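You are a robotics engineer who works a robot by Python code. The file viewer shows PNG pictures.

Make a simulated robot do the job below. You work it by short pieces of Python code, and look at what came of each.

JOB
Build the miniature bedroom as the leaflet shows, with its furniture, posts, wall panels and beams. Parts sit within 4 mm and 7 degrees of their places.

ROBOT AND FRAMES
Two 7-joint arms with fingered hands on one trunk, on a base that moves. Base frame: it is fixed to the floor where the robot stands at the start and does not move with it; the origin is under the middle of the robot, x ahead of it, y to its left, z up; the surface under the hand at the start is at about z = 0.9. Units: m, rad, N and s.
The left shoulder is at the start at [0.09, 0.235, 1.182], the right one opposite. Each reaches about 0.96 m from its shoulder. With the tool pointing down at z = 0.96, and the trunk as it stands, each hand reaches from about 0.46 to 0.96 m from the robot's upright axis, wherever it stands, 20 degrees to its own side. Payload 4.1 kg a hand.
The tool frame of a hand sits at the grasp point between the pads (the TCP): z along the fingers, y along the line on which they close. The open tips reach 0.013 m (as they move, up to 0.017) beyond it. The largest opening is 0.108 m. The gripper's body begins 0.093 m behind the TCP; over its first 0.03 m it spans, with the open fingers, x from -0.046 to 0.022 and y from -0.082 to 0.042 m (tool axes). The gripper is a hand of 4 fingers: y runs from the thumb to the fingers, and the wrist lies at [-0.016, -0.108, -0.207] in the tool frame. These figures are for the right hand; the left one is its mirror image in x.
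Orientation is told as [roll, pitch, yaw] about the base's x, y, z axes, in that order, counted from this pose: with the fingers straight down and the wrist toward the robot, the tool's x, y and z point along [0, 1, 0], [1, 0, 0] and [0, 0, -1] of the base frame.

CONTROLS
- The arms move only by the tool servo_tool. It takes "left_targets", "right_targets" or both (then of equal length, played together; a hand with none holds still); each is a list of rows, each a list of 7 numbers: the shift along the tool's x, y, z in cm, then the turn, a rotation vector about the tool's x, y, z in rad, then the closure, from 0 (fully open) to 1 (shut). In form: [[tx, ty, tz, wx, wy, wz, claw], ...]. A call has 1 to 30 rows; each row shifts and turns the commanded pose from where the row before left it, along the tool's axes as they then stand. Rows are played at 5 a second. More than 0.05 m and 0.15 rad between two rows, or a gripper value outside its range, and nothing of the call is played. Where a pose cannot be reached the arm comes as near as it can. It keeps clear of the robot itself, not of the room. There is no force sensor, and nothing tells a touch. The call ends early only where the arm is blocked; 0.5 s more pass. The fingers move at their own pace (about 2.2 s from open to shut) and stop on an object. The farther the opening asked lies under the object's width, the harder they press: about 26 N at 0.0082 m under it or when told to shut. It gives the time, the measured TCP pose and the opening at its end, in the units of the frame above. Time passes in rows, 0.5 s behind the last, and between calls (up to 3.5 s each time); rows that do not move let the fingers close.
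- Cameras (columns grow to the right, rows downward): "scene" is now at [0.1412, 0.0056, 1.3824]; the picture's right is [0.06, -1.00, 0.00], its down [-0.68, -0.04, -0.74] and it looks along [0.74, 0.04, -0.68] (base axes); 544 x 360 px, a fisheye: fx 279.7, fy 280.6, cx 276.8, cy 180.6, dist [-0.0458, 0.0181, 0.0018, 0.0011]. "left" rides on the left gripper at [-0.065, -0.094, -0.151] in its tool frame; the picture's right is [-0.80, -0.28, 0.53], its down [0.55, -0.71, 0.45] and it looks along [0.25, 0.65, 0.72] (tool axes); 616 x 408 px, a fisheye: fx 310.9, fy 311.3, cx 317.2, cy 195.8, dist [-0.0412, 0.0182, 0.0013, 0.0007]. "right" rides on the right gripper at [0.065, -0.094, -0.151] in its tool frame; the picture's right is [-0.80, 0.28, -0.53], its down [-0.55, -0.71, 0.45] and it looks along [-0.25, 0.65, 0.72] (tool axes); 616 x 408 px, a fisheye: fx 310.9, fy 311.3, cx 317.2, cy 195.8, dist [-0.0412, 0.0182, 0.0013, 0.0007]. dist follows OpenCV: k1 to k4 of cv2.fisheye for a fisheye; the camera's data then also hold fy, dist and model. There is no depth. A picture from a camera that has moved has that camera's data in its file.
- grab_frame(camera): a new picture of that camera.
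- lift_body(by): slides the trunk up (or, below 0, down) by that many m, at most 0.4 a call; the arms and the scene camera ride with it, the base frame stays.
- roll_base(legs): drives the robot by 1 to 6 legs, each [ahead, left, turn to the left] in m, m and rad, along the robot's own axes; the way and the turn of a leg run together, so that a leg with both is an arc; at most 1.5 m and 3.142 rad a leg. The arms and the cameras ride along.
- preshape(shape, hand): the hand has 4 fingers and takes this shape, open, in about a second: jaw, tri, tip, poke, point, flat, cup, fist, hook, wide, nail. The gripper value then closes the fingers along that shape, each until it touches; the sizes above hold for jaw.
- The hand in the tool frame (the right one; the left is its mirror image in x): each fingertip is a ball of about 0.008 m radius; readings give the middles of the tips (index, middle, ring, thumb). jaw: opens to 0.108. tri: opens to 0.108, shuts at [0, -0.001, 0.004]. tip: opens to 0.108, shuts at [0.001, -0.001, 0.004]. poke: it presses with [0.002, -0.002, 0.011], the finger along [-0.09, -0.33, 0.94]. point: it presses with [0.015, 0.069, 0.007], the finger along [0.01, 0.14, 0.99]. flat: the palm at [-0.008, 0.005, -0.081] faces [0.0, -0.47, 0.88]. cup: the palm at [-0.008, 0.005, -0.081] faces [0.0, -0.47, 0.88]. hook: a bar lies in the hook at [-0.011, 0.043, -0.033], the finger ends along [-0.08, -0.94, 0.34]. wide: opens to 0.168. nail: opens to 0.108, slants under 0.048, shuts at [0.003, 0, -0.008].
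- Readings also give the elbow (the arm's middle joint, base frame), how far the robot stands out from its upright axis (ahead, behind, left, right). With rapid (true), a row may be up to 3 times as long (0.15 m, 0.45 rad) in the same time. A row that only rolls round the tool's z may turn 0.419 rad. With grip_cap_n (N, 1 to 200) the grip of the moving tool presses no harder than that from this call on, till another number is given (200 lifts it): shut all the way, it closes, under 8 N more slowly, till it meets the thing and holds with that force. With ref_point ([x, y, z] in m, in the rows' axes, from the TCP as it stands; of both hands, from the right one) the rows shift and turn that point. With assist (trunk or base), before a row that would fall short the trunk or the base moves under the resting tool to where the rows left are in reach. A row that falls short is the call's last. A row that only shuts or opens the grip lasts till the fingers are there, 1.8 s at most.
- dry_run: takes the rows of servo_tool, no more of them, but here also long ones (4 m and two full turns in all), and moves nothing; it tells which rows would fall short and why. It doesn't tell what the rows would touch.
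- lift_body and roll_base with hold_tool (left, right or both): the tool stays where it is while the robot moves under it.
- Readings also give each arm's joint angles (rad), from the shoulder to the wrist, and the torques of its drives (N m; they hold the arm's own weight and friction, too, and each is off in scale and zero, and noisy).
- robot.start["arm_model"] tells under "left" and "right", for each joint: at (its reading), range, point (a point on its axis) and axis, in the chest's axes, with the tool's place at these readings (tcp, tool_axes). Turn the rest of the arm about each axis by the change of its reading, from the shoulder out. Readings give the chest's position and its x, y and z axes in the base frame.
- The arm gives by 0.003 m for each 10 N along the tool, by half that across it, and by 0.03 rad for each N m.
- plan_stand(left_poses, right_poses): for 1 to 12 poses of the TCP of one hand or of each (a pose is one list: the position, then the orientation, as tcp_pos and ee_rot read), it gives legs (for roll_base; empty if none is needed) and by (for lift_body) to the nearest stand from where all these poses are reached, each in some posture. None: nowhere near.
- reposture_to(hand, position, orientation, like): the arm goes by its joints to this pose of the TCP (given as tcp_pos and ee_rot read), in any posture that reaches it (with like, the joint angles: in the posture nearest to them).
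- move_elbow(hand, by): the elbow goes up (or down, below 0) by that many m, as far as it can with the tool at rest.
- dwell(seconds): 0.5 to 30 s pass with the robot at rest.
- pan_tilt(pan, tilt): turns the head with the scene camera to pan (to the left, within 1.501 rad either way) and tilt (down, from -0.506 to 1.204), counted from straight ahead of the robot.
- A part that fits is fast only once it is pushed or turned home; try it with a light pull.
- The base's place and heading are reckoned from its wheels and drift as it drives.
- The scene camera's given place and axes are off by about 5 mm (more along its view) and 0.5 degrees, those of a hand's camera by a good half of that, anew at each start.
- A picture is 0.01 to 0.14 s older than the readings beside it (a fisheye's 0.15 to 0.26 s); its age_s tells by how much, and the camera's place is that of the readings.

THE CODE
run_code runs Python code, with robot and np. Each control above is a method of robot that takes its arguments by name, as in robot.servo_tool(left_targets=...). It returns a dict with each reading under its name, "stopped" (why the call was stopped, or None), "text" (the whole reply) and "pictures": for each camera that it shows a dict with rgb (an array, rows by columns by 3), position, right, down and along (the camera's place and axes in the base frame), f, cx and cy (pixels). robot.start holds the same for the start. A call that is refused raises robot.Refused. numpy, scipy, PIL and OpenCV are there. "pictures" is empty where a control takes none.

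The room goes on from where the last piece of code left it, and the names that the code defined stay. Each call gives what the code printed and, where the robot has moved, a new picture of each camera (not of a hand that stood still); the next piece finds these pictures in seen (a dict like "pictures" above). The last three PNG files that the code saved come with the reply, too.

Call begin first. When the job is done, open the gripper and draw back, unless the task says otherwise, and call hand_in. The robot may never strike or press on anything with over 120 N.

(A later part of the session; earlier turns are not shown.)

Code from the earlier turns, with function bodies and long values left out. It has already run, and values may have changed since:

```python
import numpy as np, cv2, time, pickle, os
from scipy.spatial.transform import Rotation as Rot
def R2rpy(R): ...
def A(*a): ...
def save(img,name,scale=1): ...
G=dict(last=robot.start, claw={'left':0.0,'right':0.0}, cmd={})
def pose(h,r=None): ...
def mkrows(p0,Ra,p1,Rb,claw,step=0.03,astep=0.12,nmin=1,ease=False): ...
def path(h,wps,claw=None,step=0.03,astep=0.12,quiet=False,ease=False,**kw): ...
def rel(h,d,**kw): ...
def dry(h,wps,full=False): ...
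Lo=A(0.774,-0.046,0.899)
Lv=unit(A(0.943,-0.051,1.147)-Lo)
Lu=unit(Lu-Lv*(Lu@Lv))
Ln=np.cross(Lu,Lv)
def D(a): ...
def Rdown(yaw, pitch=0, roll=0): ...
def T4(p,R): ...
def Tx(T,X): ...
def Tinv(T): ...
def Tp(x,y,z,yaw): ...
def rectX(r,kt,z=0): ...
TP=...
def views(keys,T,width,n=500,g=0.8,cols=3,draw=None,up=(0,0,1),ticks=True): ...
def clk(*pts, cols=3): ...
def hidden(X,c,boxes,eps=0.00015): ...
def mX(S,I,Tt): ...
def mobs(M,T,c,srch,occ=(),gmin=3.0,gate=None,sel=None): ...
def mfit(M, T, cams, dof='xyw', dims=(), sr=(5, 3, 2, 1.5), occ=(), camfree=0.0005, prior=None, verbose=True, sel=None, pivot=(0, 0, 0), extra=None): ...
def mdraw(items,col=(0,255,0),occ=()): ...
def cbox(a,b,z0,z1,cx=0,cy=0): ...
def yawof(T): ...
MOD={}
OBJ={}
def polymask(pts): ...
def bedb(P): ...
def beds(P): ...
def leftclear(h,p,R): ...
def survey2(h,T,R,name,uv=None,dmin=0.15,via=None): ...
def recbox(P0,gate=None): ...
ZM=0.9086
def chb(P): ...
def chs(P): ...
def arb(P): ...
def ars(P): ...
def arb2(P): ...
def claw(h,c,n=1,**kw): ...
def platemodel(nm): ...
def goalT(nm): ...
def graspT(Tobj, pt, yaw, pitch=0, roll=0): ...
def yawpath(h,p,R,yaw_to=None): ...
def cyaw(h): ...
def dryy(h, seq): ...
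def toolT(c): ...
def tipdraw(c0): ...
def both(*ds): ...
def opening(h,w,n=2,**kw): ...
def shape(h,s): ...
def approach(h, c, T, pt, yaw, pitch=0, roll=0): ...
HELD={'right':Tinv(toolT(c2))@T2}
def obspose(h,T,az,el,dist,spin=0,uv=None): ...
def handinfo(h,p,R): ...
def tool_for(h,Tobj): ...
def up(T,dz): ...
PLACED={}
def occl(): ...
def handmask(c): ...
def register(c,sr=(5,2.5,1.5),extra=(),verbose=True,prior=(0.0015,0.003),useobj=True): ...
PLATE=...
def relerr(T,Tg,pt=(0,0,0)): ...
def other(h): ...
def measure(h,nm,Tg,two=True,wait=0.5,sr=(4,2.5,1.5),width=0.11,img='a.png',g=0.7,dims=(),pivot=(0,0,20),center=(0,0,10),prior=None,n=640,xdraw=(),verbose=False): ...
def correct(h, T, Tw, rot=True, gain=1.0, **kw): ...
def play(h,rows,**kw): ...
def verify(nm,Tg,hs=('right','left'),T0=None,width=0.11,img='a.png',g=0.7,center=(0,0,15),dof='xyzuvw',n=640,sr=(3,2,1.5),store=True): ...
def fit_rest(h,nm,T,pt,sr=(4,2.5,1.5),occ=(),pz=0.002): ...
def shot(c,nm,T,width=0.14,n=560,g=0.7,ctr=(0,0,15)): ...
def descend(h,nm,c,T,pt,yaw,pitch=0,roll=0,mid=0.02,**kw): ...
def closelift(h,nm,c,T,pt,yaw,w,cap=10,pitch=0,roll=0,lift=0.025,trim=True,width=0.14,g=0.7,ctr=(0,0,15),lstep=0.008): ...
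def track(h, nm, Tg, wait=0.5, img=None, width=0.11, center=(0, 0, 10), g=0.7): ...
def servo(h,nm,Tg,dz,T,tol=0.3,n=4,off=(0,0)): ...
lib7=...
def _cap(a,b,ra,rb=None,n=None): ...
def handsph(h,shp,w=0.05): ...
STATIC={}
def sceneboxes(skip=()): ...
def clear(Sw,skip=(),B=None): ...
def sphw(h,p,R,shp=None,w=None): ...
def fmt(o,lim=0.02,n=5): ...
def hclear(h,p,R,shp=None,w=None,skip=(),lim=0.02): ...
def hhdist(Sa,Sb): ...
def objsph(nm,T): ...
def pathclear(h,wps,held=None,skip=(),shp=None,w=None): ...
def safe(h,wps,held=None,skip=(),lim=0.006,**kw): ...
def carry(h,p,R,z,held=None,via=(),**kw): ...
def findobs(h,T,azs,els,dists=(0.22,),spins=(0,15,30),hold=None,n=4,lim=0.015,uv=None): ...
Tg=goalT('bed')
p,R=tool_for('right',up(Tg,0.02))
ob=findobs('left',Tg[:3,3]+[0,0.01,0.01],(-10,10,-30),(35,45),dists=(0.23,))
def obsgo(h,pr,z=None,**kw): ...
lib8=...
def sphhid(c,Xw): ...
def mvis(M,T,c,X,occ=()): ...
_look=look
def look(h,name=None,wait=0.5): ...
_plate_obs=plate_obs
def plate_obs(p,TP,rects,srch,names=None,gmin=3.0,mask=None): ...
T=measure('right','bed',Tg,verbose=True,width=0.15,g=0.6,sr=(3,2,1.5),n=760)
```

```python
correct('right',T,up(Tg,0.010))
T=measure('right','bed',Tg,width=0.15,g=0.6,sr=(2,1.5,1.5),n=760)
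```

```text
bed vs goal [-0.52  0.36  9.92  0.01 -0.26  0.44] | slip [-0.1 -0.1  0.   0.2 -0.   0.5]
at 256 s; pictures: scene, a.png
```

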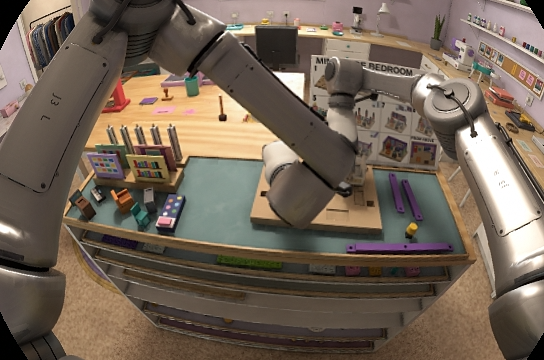

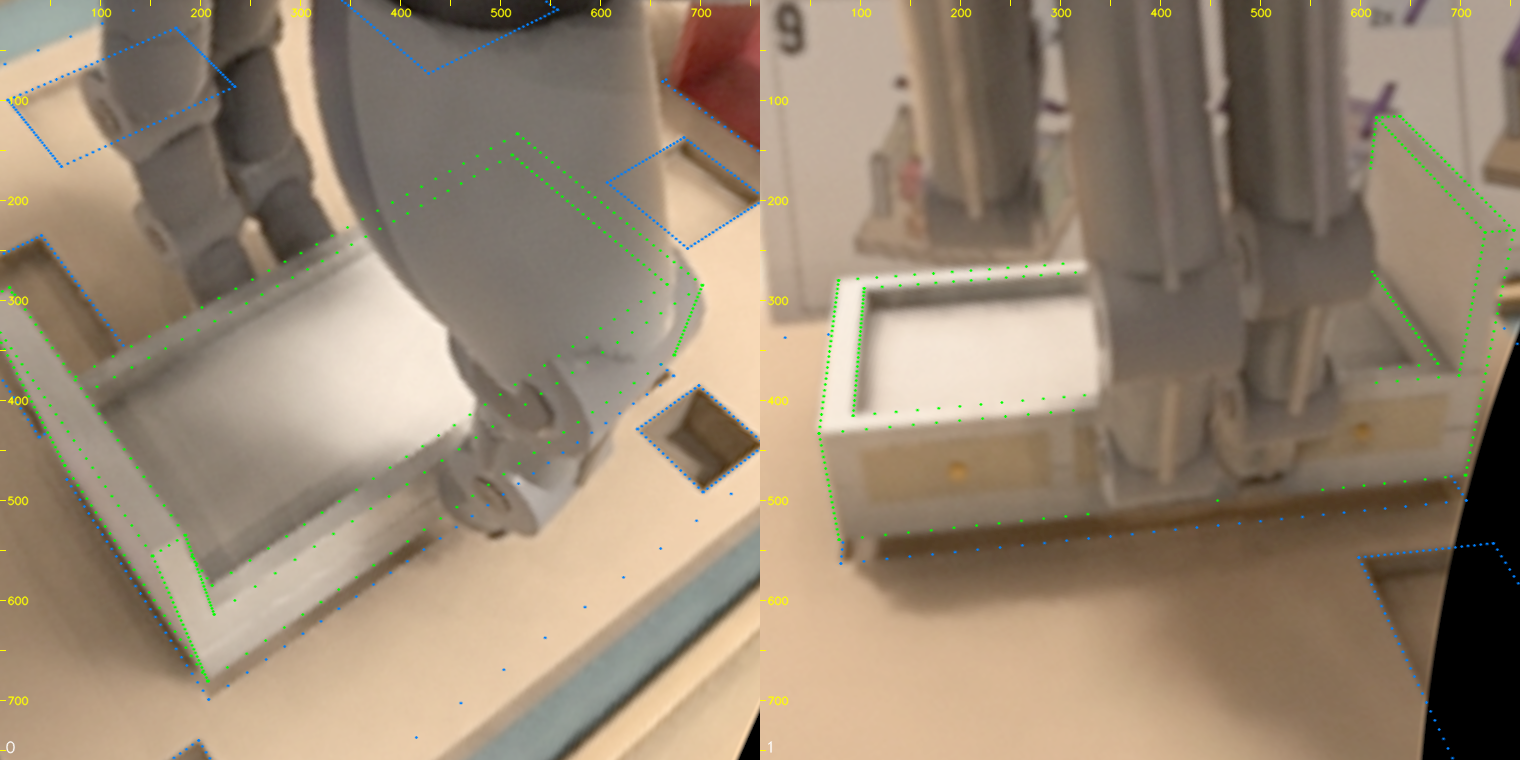

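```python
correct('right',T,up(Tg,0.0065)@Tp(0,0,0,D(0.1)))
T=measure('right','bed',Tg,sr=(1.5,1.2),img=None)
if np.abs(relerr(T,Tg)[:2]).max()>0.3: T=servo('right','bed',Tg,0.0056,T)
correct('right',T,up(Tg,0.002),rot=False,step=0.002)
T=measure('right','bed',Tg,width=0.15,g=0.6,sr=(2,1.5),n=760)
```

```text
bed vs goal [-0.45  0.47  7.26  0.04  0.13  0.16] | slip [ 0.  -0.  -0.  -0.   0.1 -0. ]
bed tracked [ 0.85 -0.25  5.63  0.04  0.16  0.17]
bed tracked [0.07 0.11 5.4  0.06 0.12 0.14]
bed vs goal [-0.02  0.09  1.91  0.11 -0.16  0.34] | slip [ 0.1 -0.   0.1  0.1 -0.3  0.2]
at 261 s; pictures: scene, right, a.png
```

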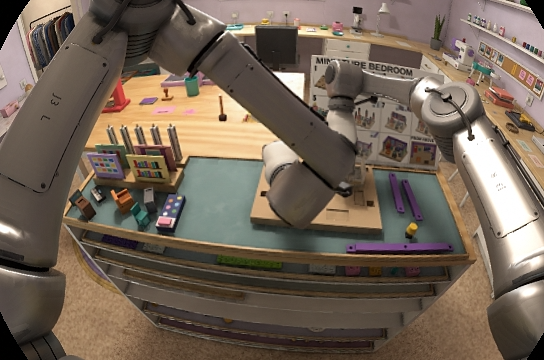

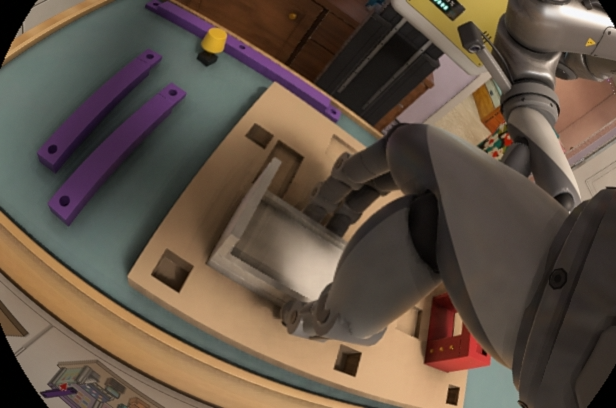

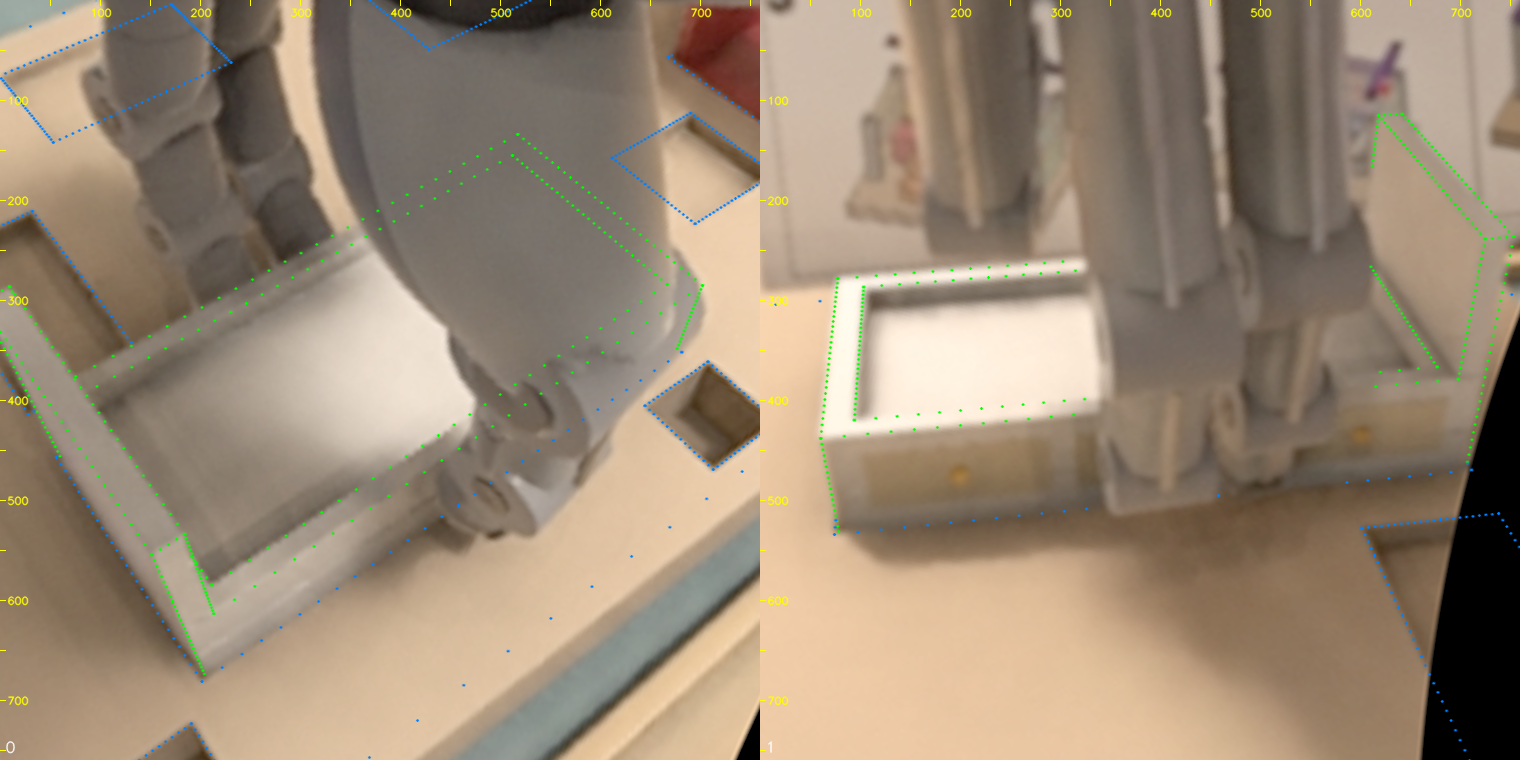

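```python
correct('right',T,up(Tg,-0.0002),rot=False,step=0.0015)
T=track('right','bed',Tg)
opening('right',0.068,2)
rel('right',[0,0,0.06],step=0.012)
T=verify('bed',Tg,width=0.16,g=0.6,sr=(2,1.5))
# reach for the left-hand parts
def reach(h,seq): 
    t=dry(h,seq).split('\n')[0]; return 'ok' if t.startswith('every') else t[:330]
for nm,pt,ys in[('dresser',(0,0,34),(180,90,-90,0)),('stand',(0,0,32),(0,180,90,-90))]:
    for y in ys:
        p,R=graspT(OBJ[nm],pt,y); p2,R2=graspT(goalT(nm),pt,y)
        print(nm,y,round(np.degrees(R2rpy(R))[2]),round(np.degrees(R2rpy(R2))[2]),hclear('left',p,R,'tri',0.045 if y in(0,180) and nm=='dresser' else 0.064 if y in(0,180) or nm=='dresser' else 0.036,skip=(nm,),lim=0.012),
          hclear('left',p2,R2,'tri',0.045 if y in(0,180) and nm=='dresser' else 0.064 if y in(0,180) or nm=='dresser' else 0.036,skip=(nm,),lim=0.012))
```

```text
bed tracked [ 0.28  0.32  0.24  0.14 -0.15  0.35]
right pos [ 0.6659 -0.1333  1.0098] rpy(deg) [  0.9  -0.2 175.6] w 0.0676 | err mm [-1.2 -1.3  2.5] deg [ 0.4 -0.1 -0.3]
bed final vs goal [ 0.26  0.39  0.07 -0.04  0.03  0.03]
dresser 180 -25 176 {'kb': 11.9} {}
dresser 90 -115 86 {'tv': -10.5} {}
dresser -90 65 -94 {'tv': -12.7} {}
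dresser 0 155 -4 {} {}
stand 0 23 -4 {'racks': -18.5, 'chair': 1.4} {'bed': -11.0}
stand 180 -157 176 {'racks': -6.7, 'chair': -1.4} {'bed': -7.1}
stand 90 113 86 {'arm': 1.0} {}
stand -90 -67 -94 {'racks': -7.9, 'matt': 11.3} {}
at 266 s; pictures: scene, right, a.png
```

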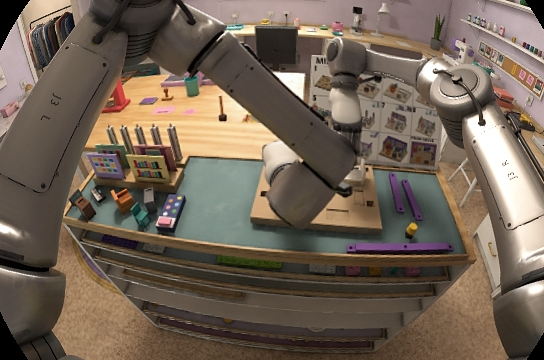

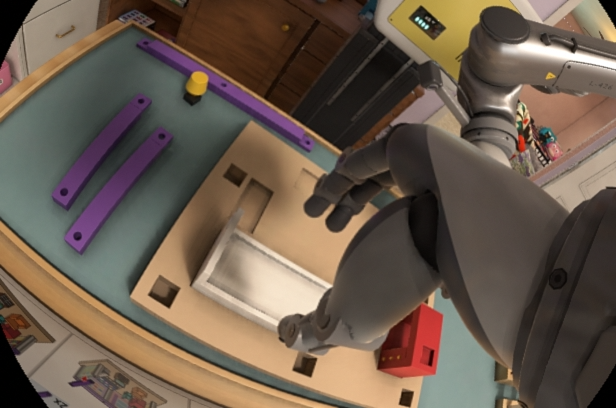

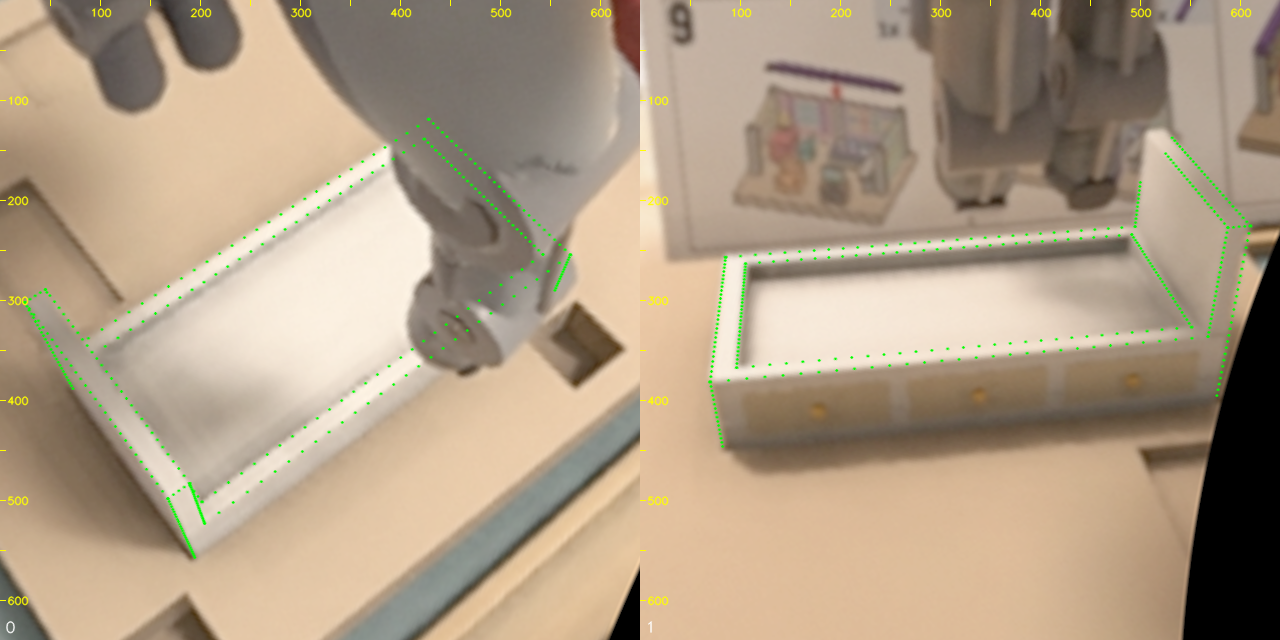

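```python
safe('left',[((0.58,0.12,1.06),None),((0.52,0.3,1.10),Rdown(60))])
safe('right',[((0.64,-0.14,1.07),None),((0.56,-0.30,1.08),Rdown(-90)),((0.56,-0.33,1.08),Rdown(-30,-10))])
shape('right','fist')
shape('left','tri'); opening('left',0.046)
nm='dresser'; pt=(0,5,36); yw=0
p,R=graspT(OBJ[nm],pt,yw)
safe('left',[(A(p[0],p[1],1.09),R),(p+[0,0,0.04],R,0.015)])
c,T=fit_rest('left',nm,OBJ[nm],pt)
save(shot(c,nm,T,0.16,800,g=0.6),'a.png')
```

```text
left clear {}
left pos [0.5217 0.3002 1.1006] rpy(deg) [ 0.   0.1 59.9] w 0.0000 | err mm [1.7 0.2 0.6] deg [-0.   0.  -0.1]
right clear {}
right pos [ 0.5569 -0.3307  1.0785] rpy(deg) [  0.3  -9.6 -30.3] w 0.0677 | err mm [-3.1 -0.7 -1.5] deg [ 0.5  0.2 -0.3]
left clear {}
left pos [0.508  0.5304 0.9888] rpy(deg) [  0.    0.  155.1] w 0.0454 | err mm [3.4 2.6 1.6] deg [ 0.   0.  -0.3]
fit [507.5 530.1 907. ] [  0.    0.  155.6] sd {'x': 0.26, 'y': 0.08, 'z': 0.45, 'w': 0.28} {} n/med [(182, 0.17)]
  grasp point in tool [ 4.6  1.3 40.6]
at 285 s; pictures: scene, right, left, a.png
```

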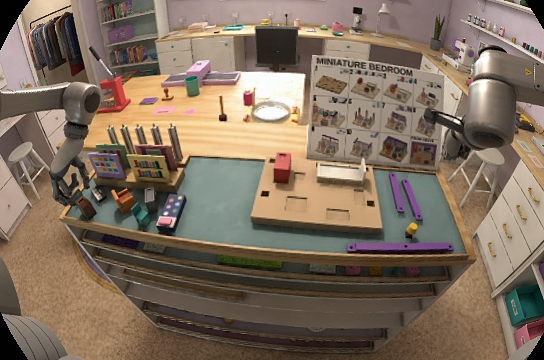

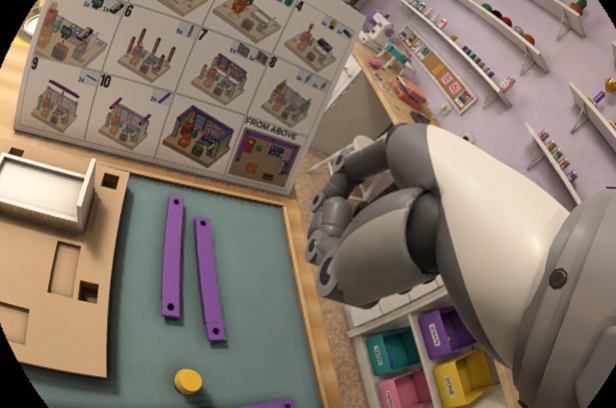

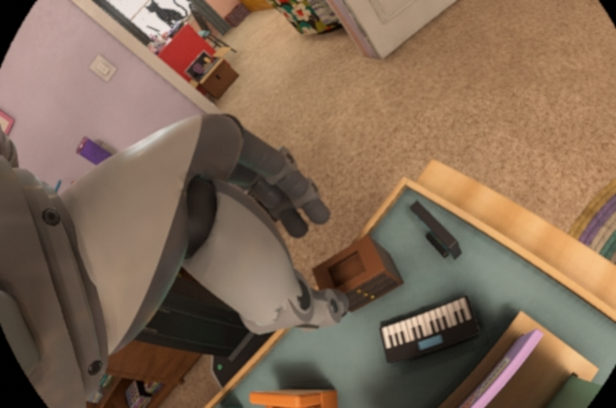

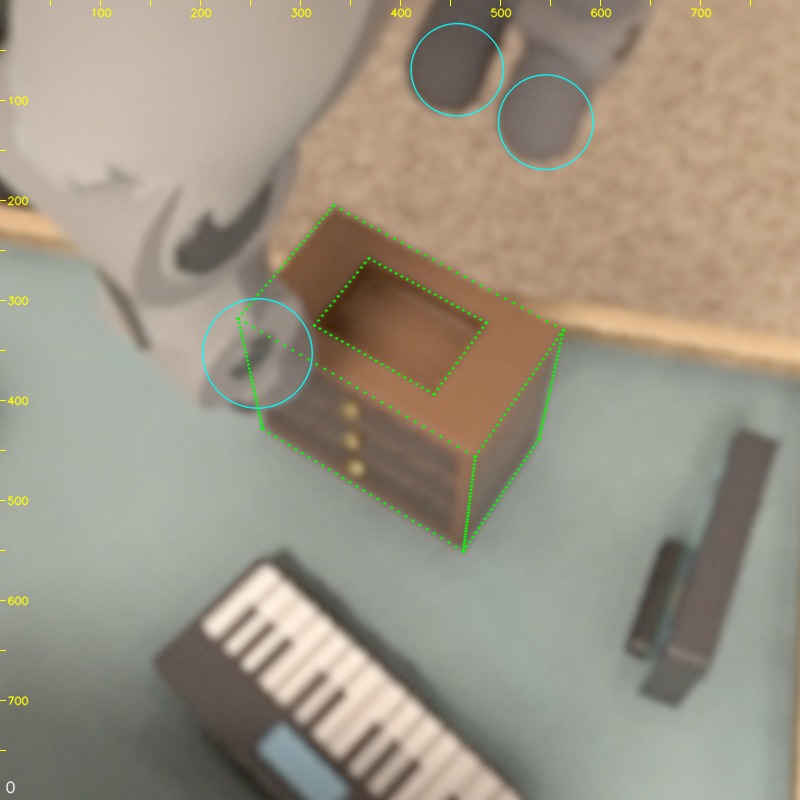

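```python
c,T=descend('left',nm,c,T,pt,yw)
closelift('left',nm,c,T,pt,yw,0.030,cap=10,width=0.12,g=0.6)
```

```text
fit [506.  531.1 907.8] [  0.    0.  155.8] sd {'x': 0.28, 'y': 0.08, 'z': 0.42, 'w': 0.28} {} n/med [(163, 0.21)]
  grasp point in tool [-0.7 -0.2  0.4]
  tips in obj [[30.9, -3.7, 35.4], [31.4, 13.9, 36.6], [-7.8, 32.6, 99.9], [-31.2, 8.4, 37.1]]
  width 0.0264
fit [505.7 531.2 908.2] [ -0.3  -0.3 156.8] sd {'x': 0.46, 'y': 0.11, 'z': 0.73, 'u': 0.25, 'v': 0.31, 'w': 0.33} {} n/med [(133, 0.16)]
  tips in obj [[20.3, -3.5, 36.0], [20.4, 15.2, 35.1], [-3.6, 32.6, 111.3], [-22.1, 7.2, 37.2]]
fit [506.  532.6 931.1] [ -0.2  -0.8 156.7] sd {'x': 0.48, 'y': 0.11, 'z': 0.77, 'u': 0.26, 'v': 0.32, 'w': 0.35} {} n/med [(131, 0.19)]
  slip [-0.3  0.   0.7  0.2 -0.5 -0.2] width 0.0262
at 293 s; pictures: scene, left, b.png
```

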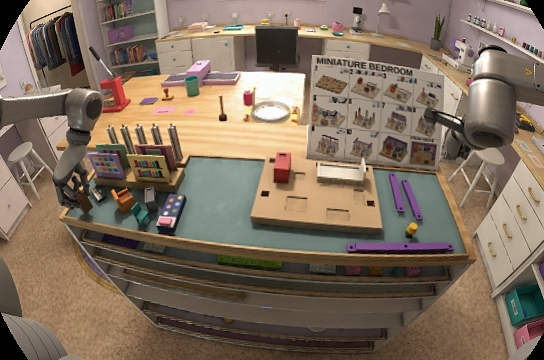

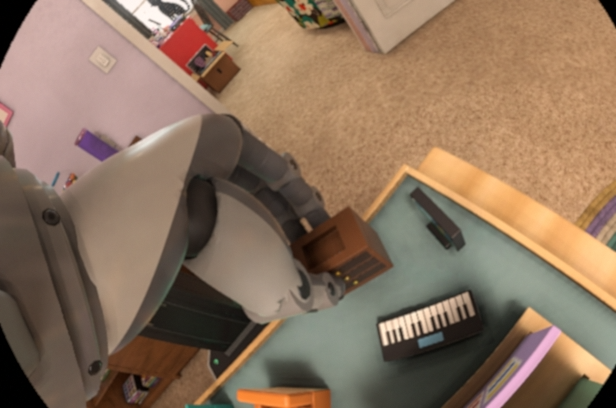

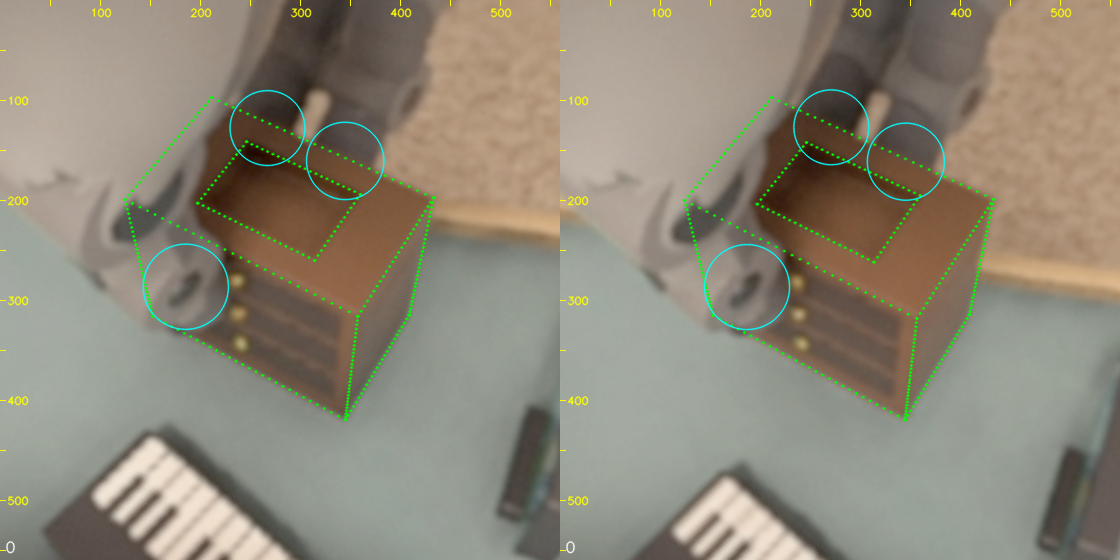

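```python
Tg=goalT(nm); p,R=tool_for('left',up(Tg,0.02))
carry('left',p,R,1.04,nm,via=[((0.53,0.28,1.04),Rdown(80))])
ob=findobs('right',Tg[:3,3]+[0,0,0.01],(100,85,115,60),(25,35),dists=(0.22,),spins=(0,15,30))
```

```text
left clear {'held-tv': 13.3, 'held-plate': 16.0}
left pos [ 0.5409 -0.1053  0.9866] rpy(deg) [-0.1  1.3 -4.9] w 0.0272 | err mm [-0.3 -0.4 -1.2] deg [-0.   0.2 -0.2]
(100, 25, 0.22, 30) cl 35 hh 31 tcp [ 0.656 -0.136  1.016] rpy [-24. -44. 105.] wrist [ 0.642 -0.36   1.083] cam [ 0.576 -0.307  1.032] zmin 0.976
(100, 35, 0.22, 15) cl 29 hh 44 tcp [ 0.666 -0.138  0.998] rpy [ -8. -33.  87.] wrist [ 0.642 -0.34   1.114] cam [ 0.572 -0.288  1.065] zmin 0.973
(85, 25, 0.22, 30) cl 38 hh 34 tcp [ 0.646 -0.165  1.016] rpy [-24. -44.  90.] wrist [ 0.574 -0.378  1.083] cam [ 0.524 -0.309  1.032] zmin 0.976
(85, 35, 0.22, 15) cl 25 hh 46 tcp [ 0.655 -0.169  0.998] rpy [ -8. -33.  72.] wrist [ 0.579 -0.358  1.114] cam [ 0.525 -0.29   1.065] zmin 0.973
at 302 s; pictures: scene, left
```

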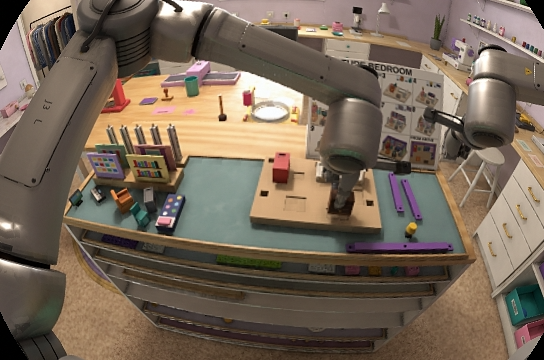

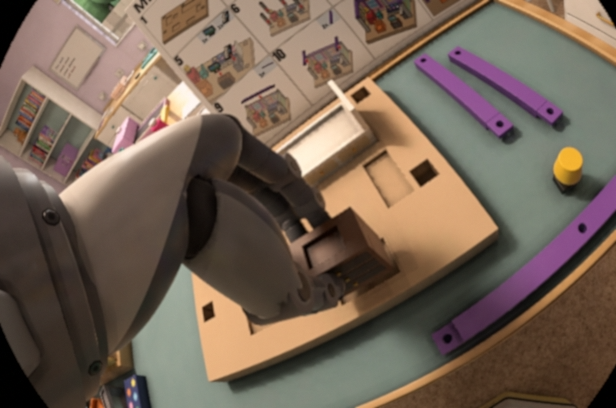

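```python
obsgo('right',ob[3]); print(G['last']['right_joint angles'],G['last']['right_elbow'])
T=measure('left',nm,Tg,verbose=True,width=0.11,g=0.6,sr=(3,2,1.5),center=(0,0,15))
```

```text
right clear {}
right pos [ 0.6524 -0.1707  0.9996] rpy(deg) [ -8.  -33.2  71.8] w 0.0000 | err mm [-2.3 -1.4  1.7] deg [ 0.6  0.1 -0.3]
[1.784, 1.223, -2.035, 1.676, -2.595, -0.503, -2.103] [0.3427, -0.495, 1.318]
reg left n 169 151 med 0.13 dv [ 0.4 -0.5 -0.5] [-0.04 -0.15  0.06]
reg right n 134 366 med 0.11 dv [ 1.6  1.2 -0.3] [ 0.06  0.09 -0.08]
fit [ 537.9 -110.9  948.9] [ 1.4  2.6 -5. ] sd {'x': 0.12, 'y': 0.11, 'z': 0.12, 'u': 0.17, 'v': 0.24, 'w': 0.18} {} n/med [(111, 0.28), (154, 0.17)]
dresser vs goal [-3.13 -0.28 20.25  1.4   2.57 -0.84] | slip [-2.3  0.5  0.7  1.3  2.5 -0.6]
at 306 s; pictures: scene, right, a.png
```

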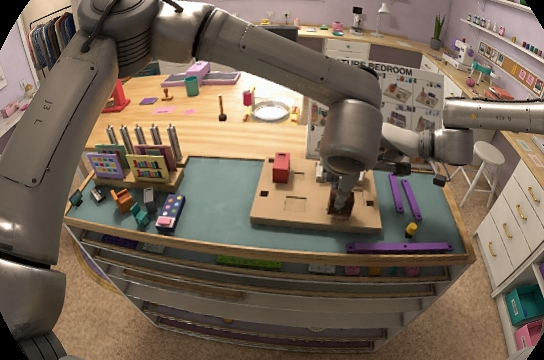

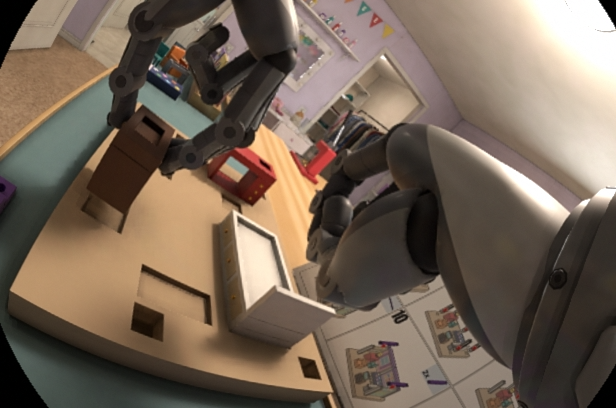

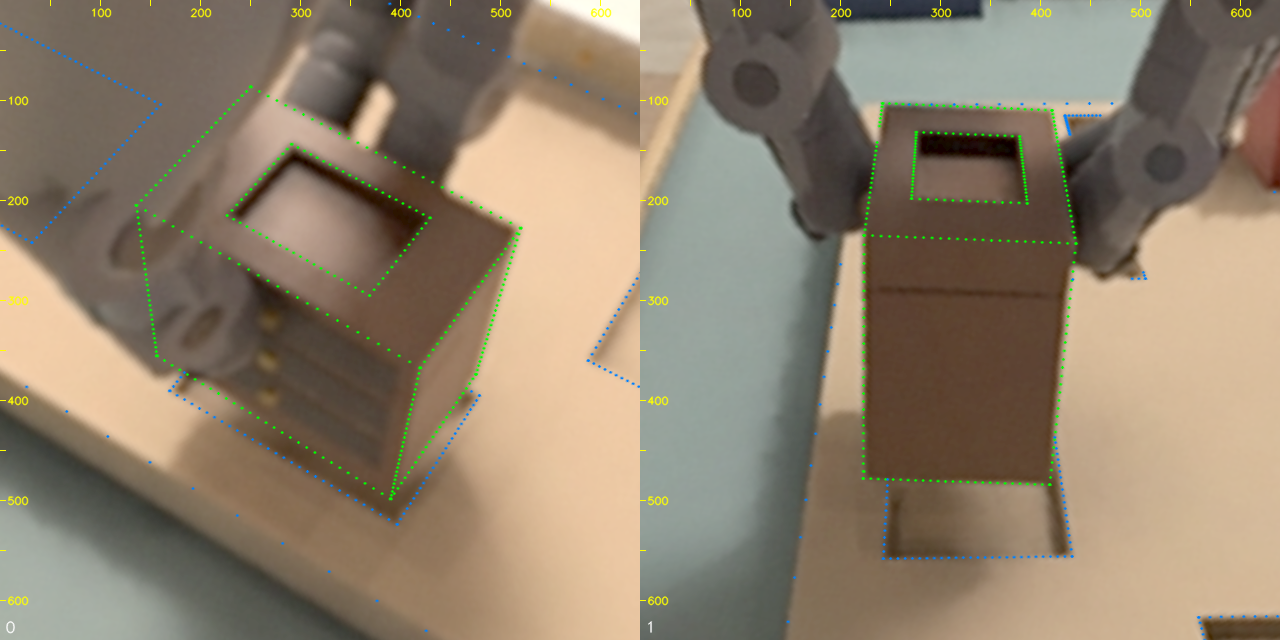

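```python
def seat(h,nm,Tg,T,depth=0.004,tol=0.3,**kw):
    for i in range(3):
        correct(h,T,up(Tg,depth+0.007))
        T=measure(h,nm,Tg,sr=(2.5,1.5,1.5),**dict(kw,img=None)); e=relerr(T,Tg)
        if np.abs(e[3:]).max()<0.7 and np.abs(e[:2]).max()<1.2: break
    T=servo(h,nm,Tg,depth+0.0018,T,tol=tol)
    correct(h,T,up(Tg,depth-0.0022),rot=False,step=0.002)
    return measure(h,nm,Tg,sr=(2.5,1.5),**kw)
def finish(h,nm,Tg,T,w,lift=0.06,**kw):
    correct(h,T,T4(A(T[0,3],T[1,3],Tg[2,3]-0.0002),T[:3,:3]),rot=False,step=0.0015)
    T=track(h,nm,Tg)
    opening(h,w,2); rel(h,[0,0,lift],step=0.012,quiet=True)
    return verify(nm,Tg,**kw)
T=seat('left',nm,Tg,T,g=0.6,center=(0,0,15))
```

```text
dresser vs goal [-0.21 -0.35 11.42 -0.33 -1.17  0.2 ] | slip [ 0.6 -0.2  0.2 -0.4 -1.3  0.1]
dresser vs goal [ 0.33  0.13 11.2   0.29 -0.27 -0.31] | slip [ 0.2  0.2 -0.2  0.2 -0.2  0. ]
dresser tracked [ 0.64  0.03  5.36  0.29 -0.26 -0.3 ]
dresser tracked [-0.27  0.72  5.31  0.32 -0.3  -0.28]
dresser tracked [-0.11 -0.3   5.25  0.3  -0.29 -0.3 ]
dresser vs goal [-0.14  0.8   2.03  0.61  0.1  -0.71] | slip [-0.1  0.1  0.1  0.3  0.3 -0.4]
at 314 s; pictures: scene, left, a.png
```

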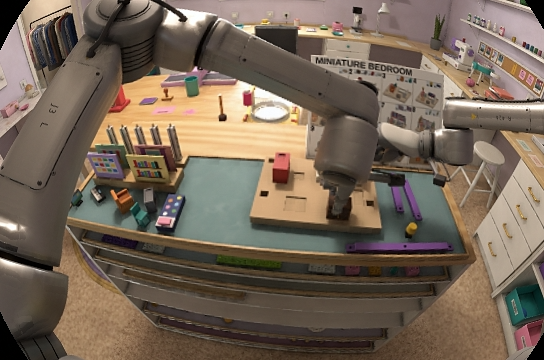

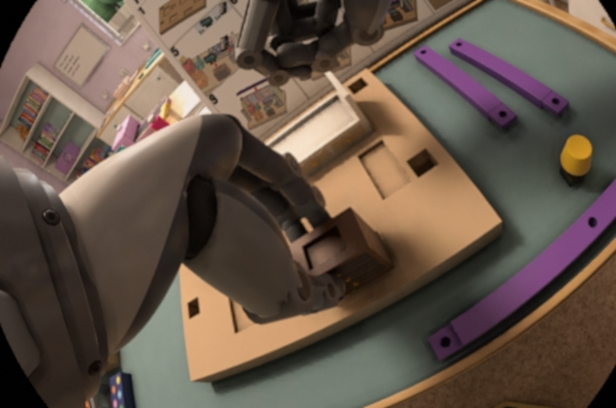

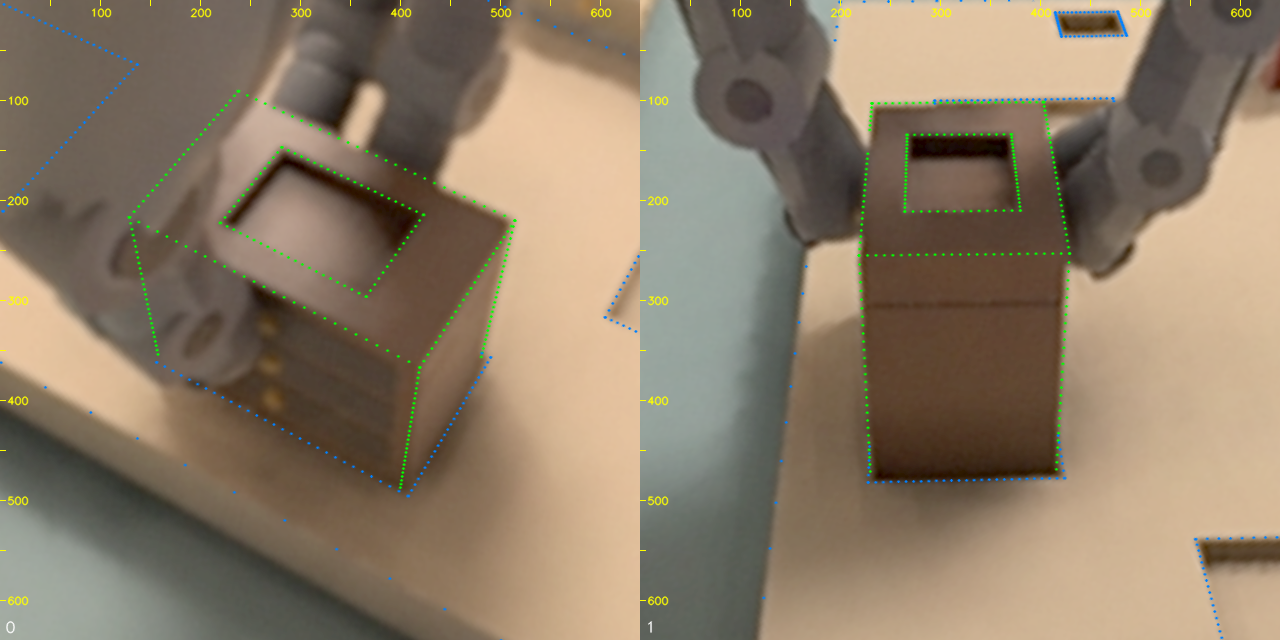

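```python
T=finish('left',nm,Tg,T,0.046,g=0.6,sr=(2,1.5))
save(views(['ls0','ls1','ls2','ls3','lf6','lf7'],(0.635,0.355,0.97),0.2,g=0.8),'b.png')
```

```text
dresser tracked [-0.19  0.62  0.55  0.62  0.05 -0.72]
dresser final vs goal [-0.19  0.26 -0.05 -0.05  0.   -1.24]
at 320 s; pictures: scene, left, a.png, b.png
```

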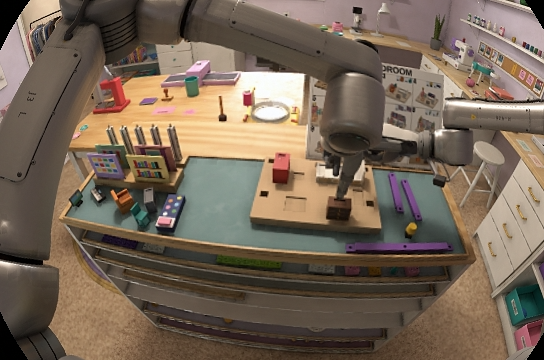

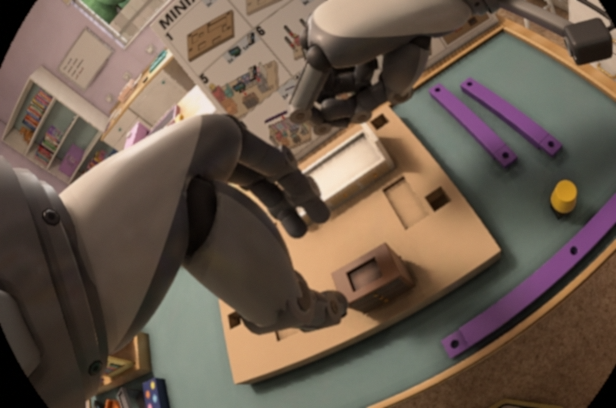

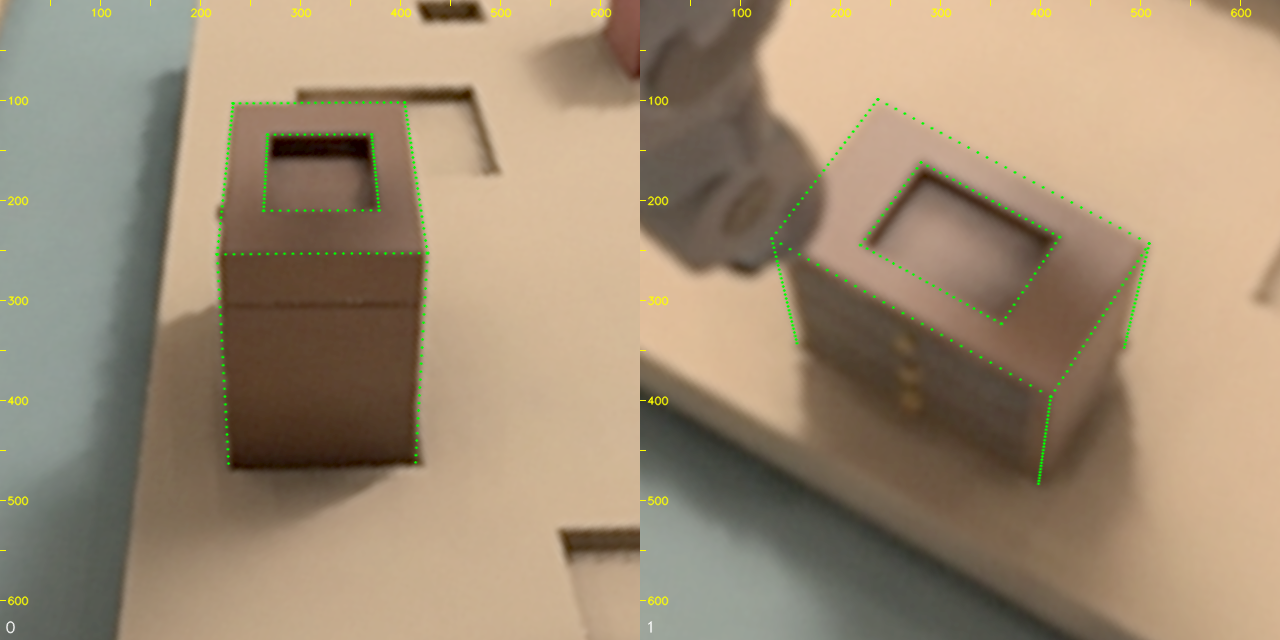

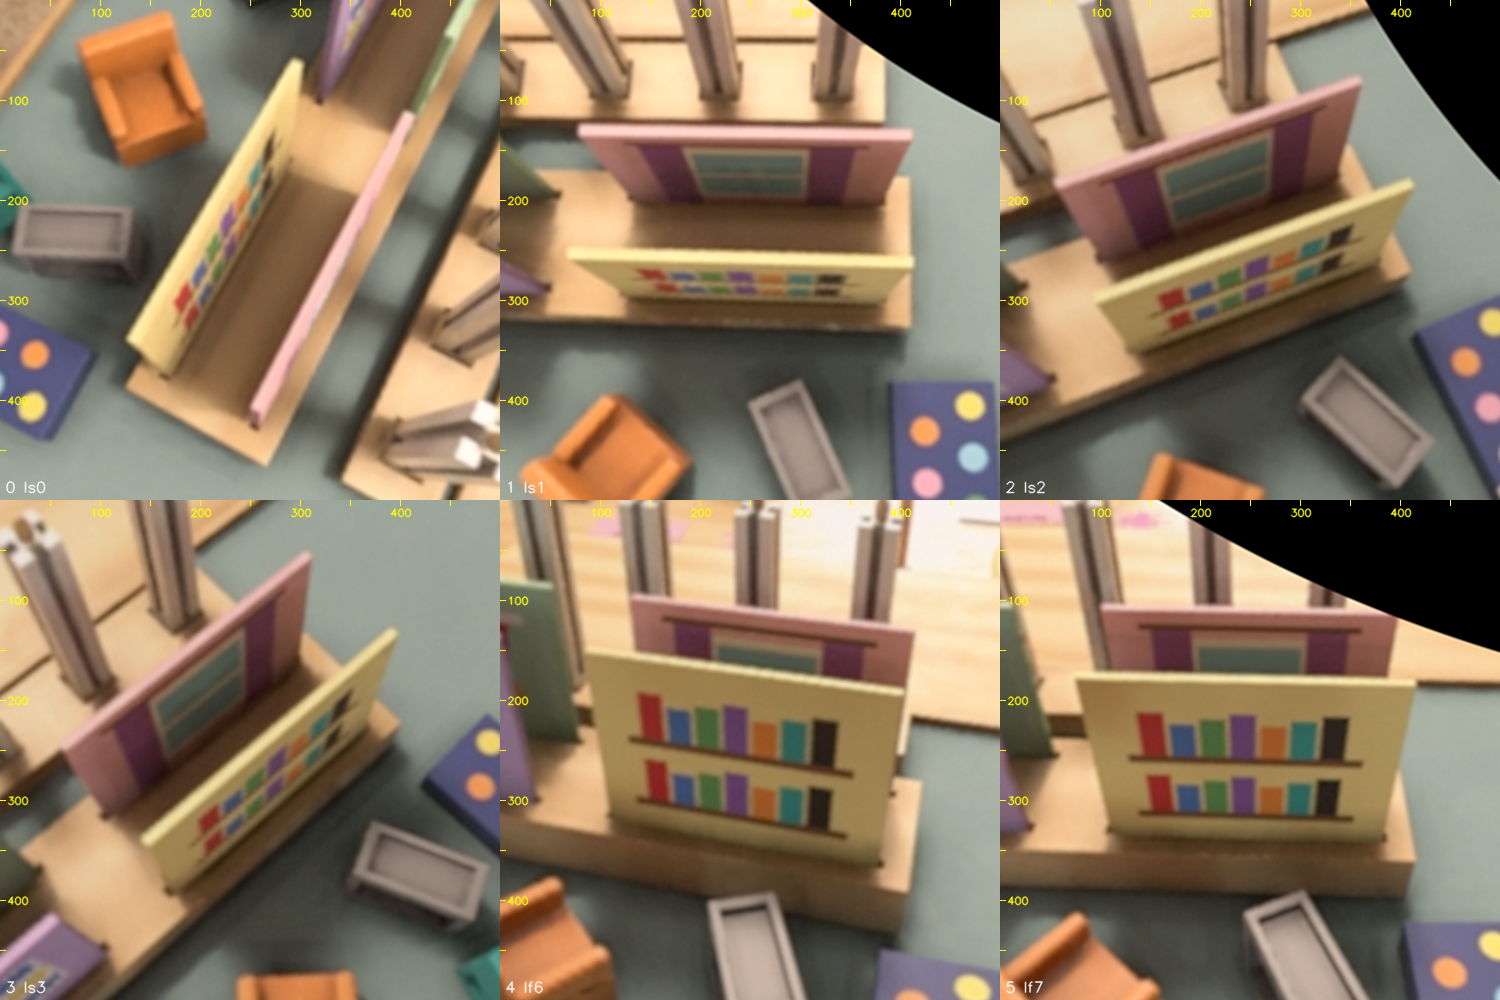

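```python
print('yel TL',clk((569,255),(1097,297),(143,838),(586,650),(1076,677)))
print('yel TR',clk((912,263),(1412,185),(396,634),(903,691),(1416,682)))
print('pink TL',clk((580,133),(1057,185),(62,746),(633,598),(1102,608)))
print('pink TR',clk((912,135),(1360,81),(311,556),(914,632),(1398,615)))
print('rack FR',clk((126,385),(910,326),(1410,272),(399,722),(909,893),(1416,861)))
print('rack BR',clk((266,466),(908,179),(921,780)))
print('slot yel R',clk((165,377),(880,863),(1384,838)))
save(views(['ls0','ls1','ls2','ls3','lc4','lc5'],(0.715,0.38,0.985),0.17,g=0.9),'b.png')
```

```text
yel TL (array([0.6249, 0.414 , 1.0145]), array([0.6, 1.1, 1.1, 0.5, 0.7]))
yel TR (array([0.6192, 0.2996, 1.0161]), array([1.2, 1.4, 2.1, 0.5, 0. ]))
pink TL (array([0.6686, 0.4123, 1.0145]), array([0.4, 1.4, 1.1, 0.7, 0.4]))
pink TR (array([0.6639, 0.2974, 1.0146]), array([1.3, 1.5, 2.1, 0.2, 0.7]))
rack FR (array([0.6082, 0.2868, 0.932 ]), array([0.6, 0.1, 1.3, 0.9, 1. , 0.3]))
rack BR (array([0.6764, 0.2841, 0.9326]), array([0.8, 0.9, 0.4]))
slot yel R (array([0.6217, 0.2979, 0.9313]), array([0.2, 0.5, 0.4]))
at 320 s; pictures: b.png
```

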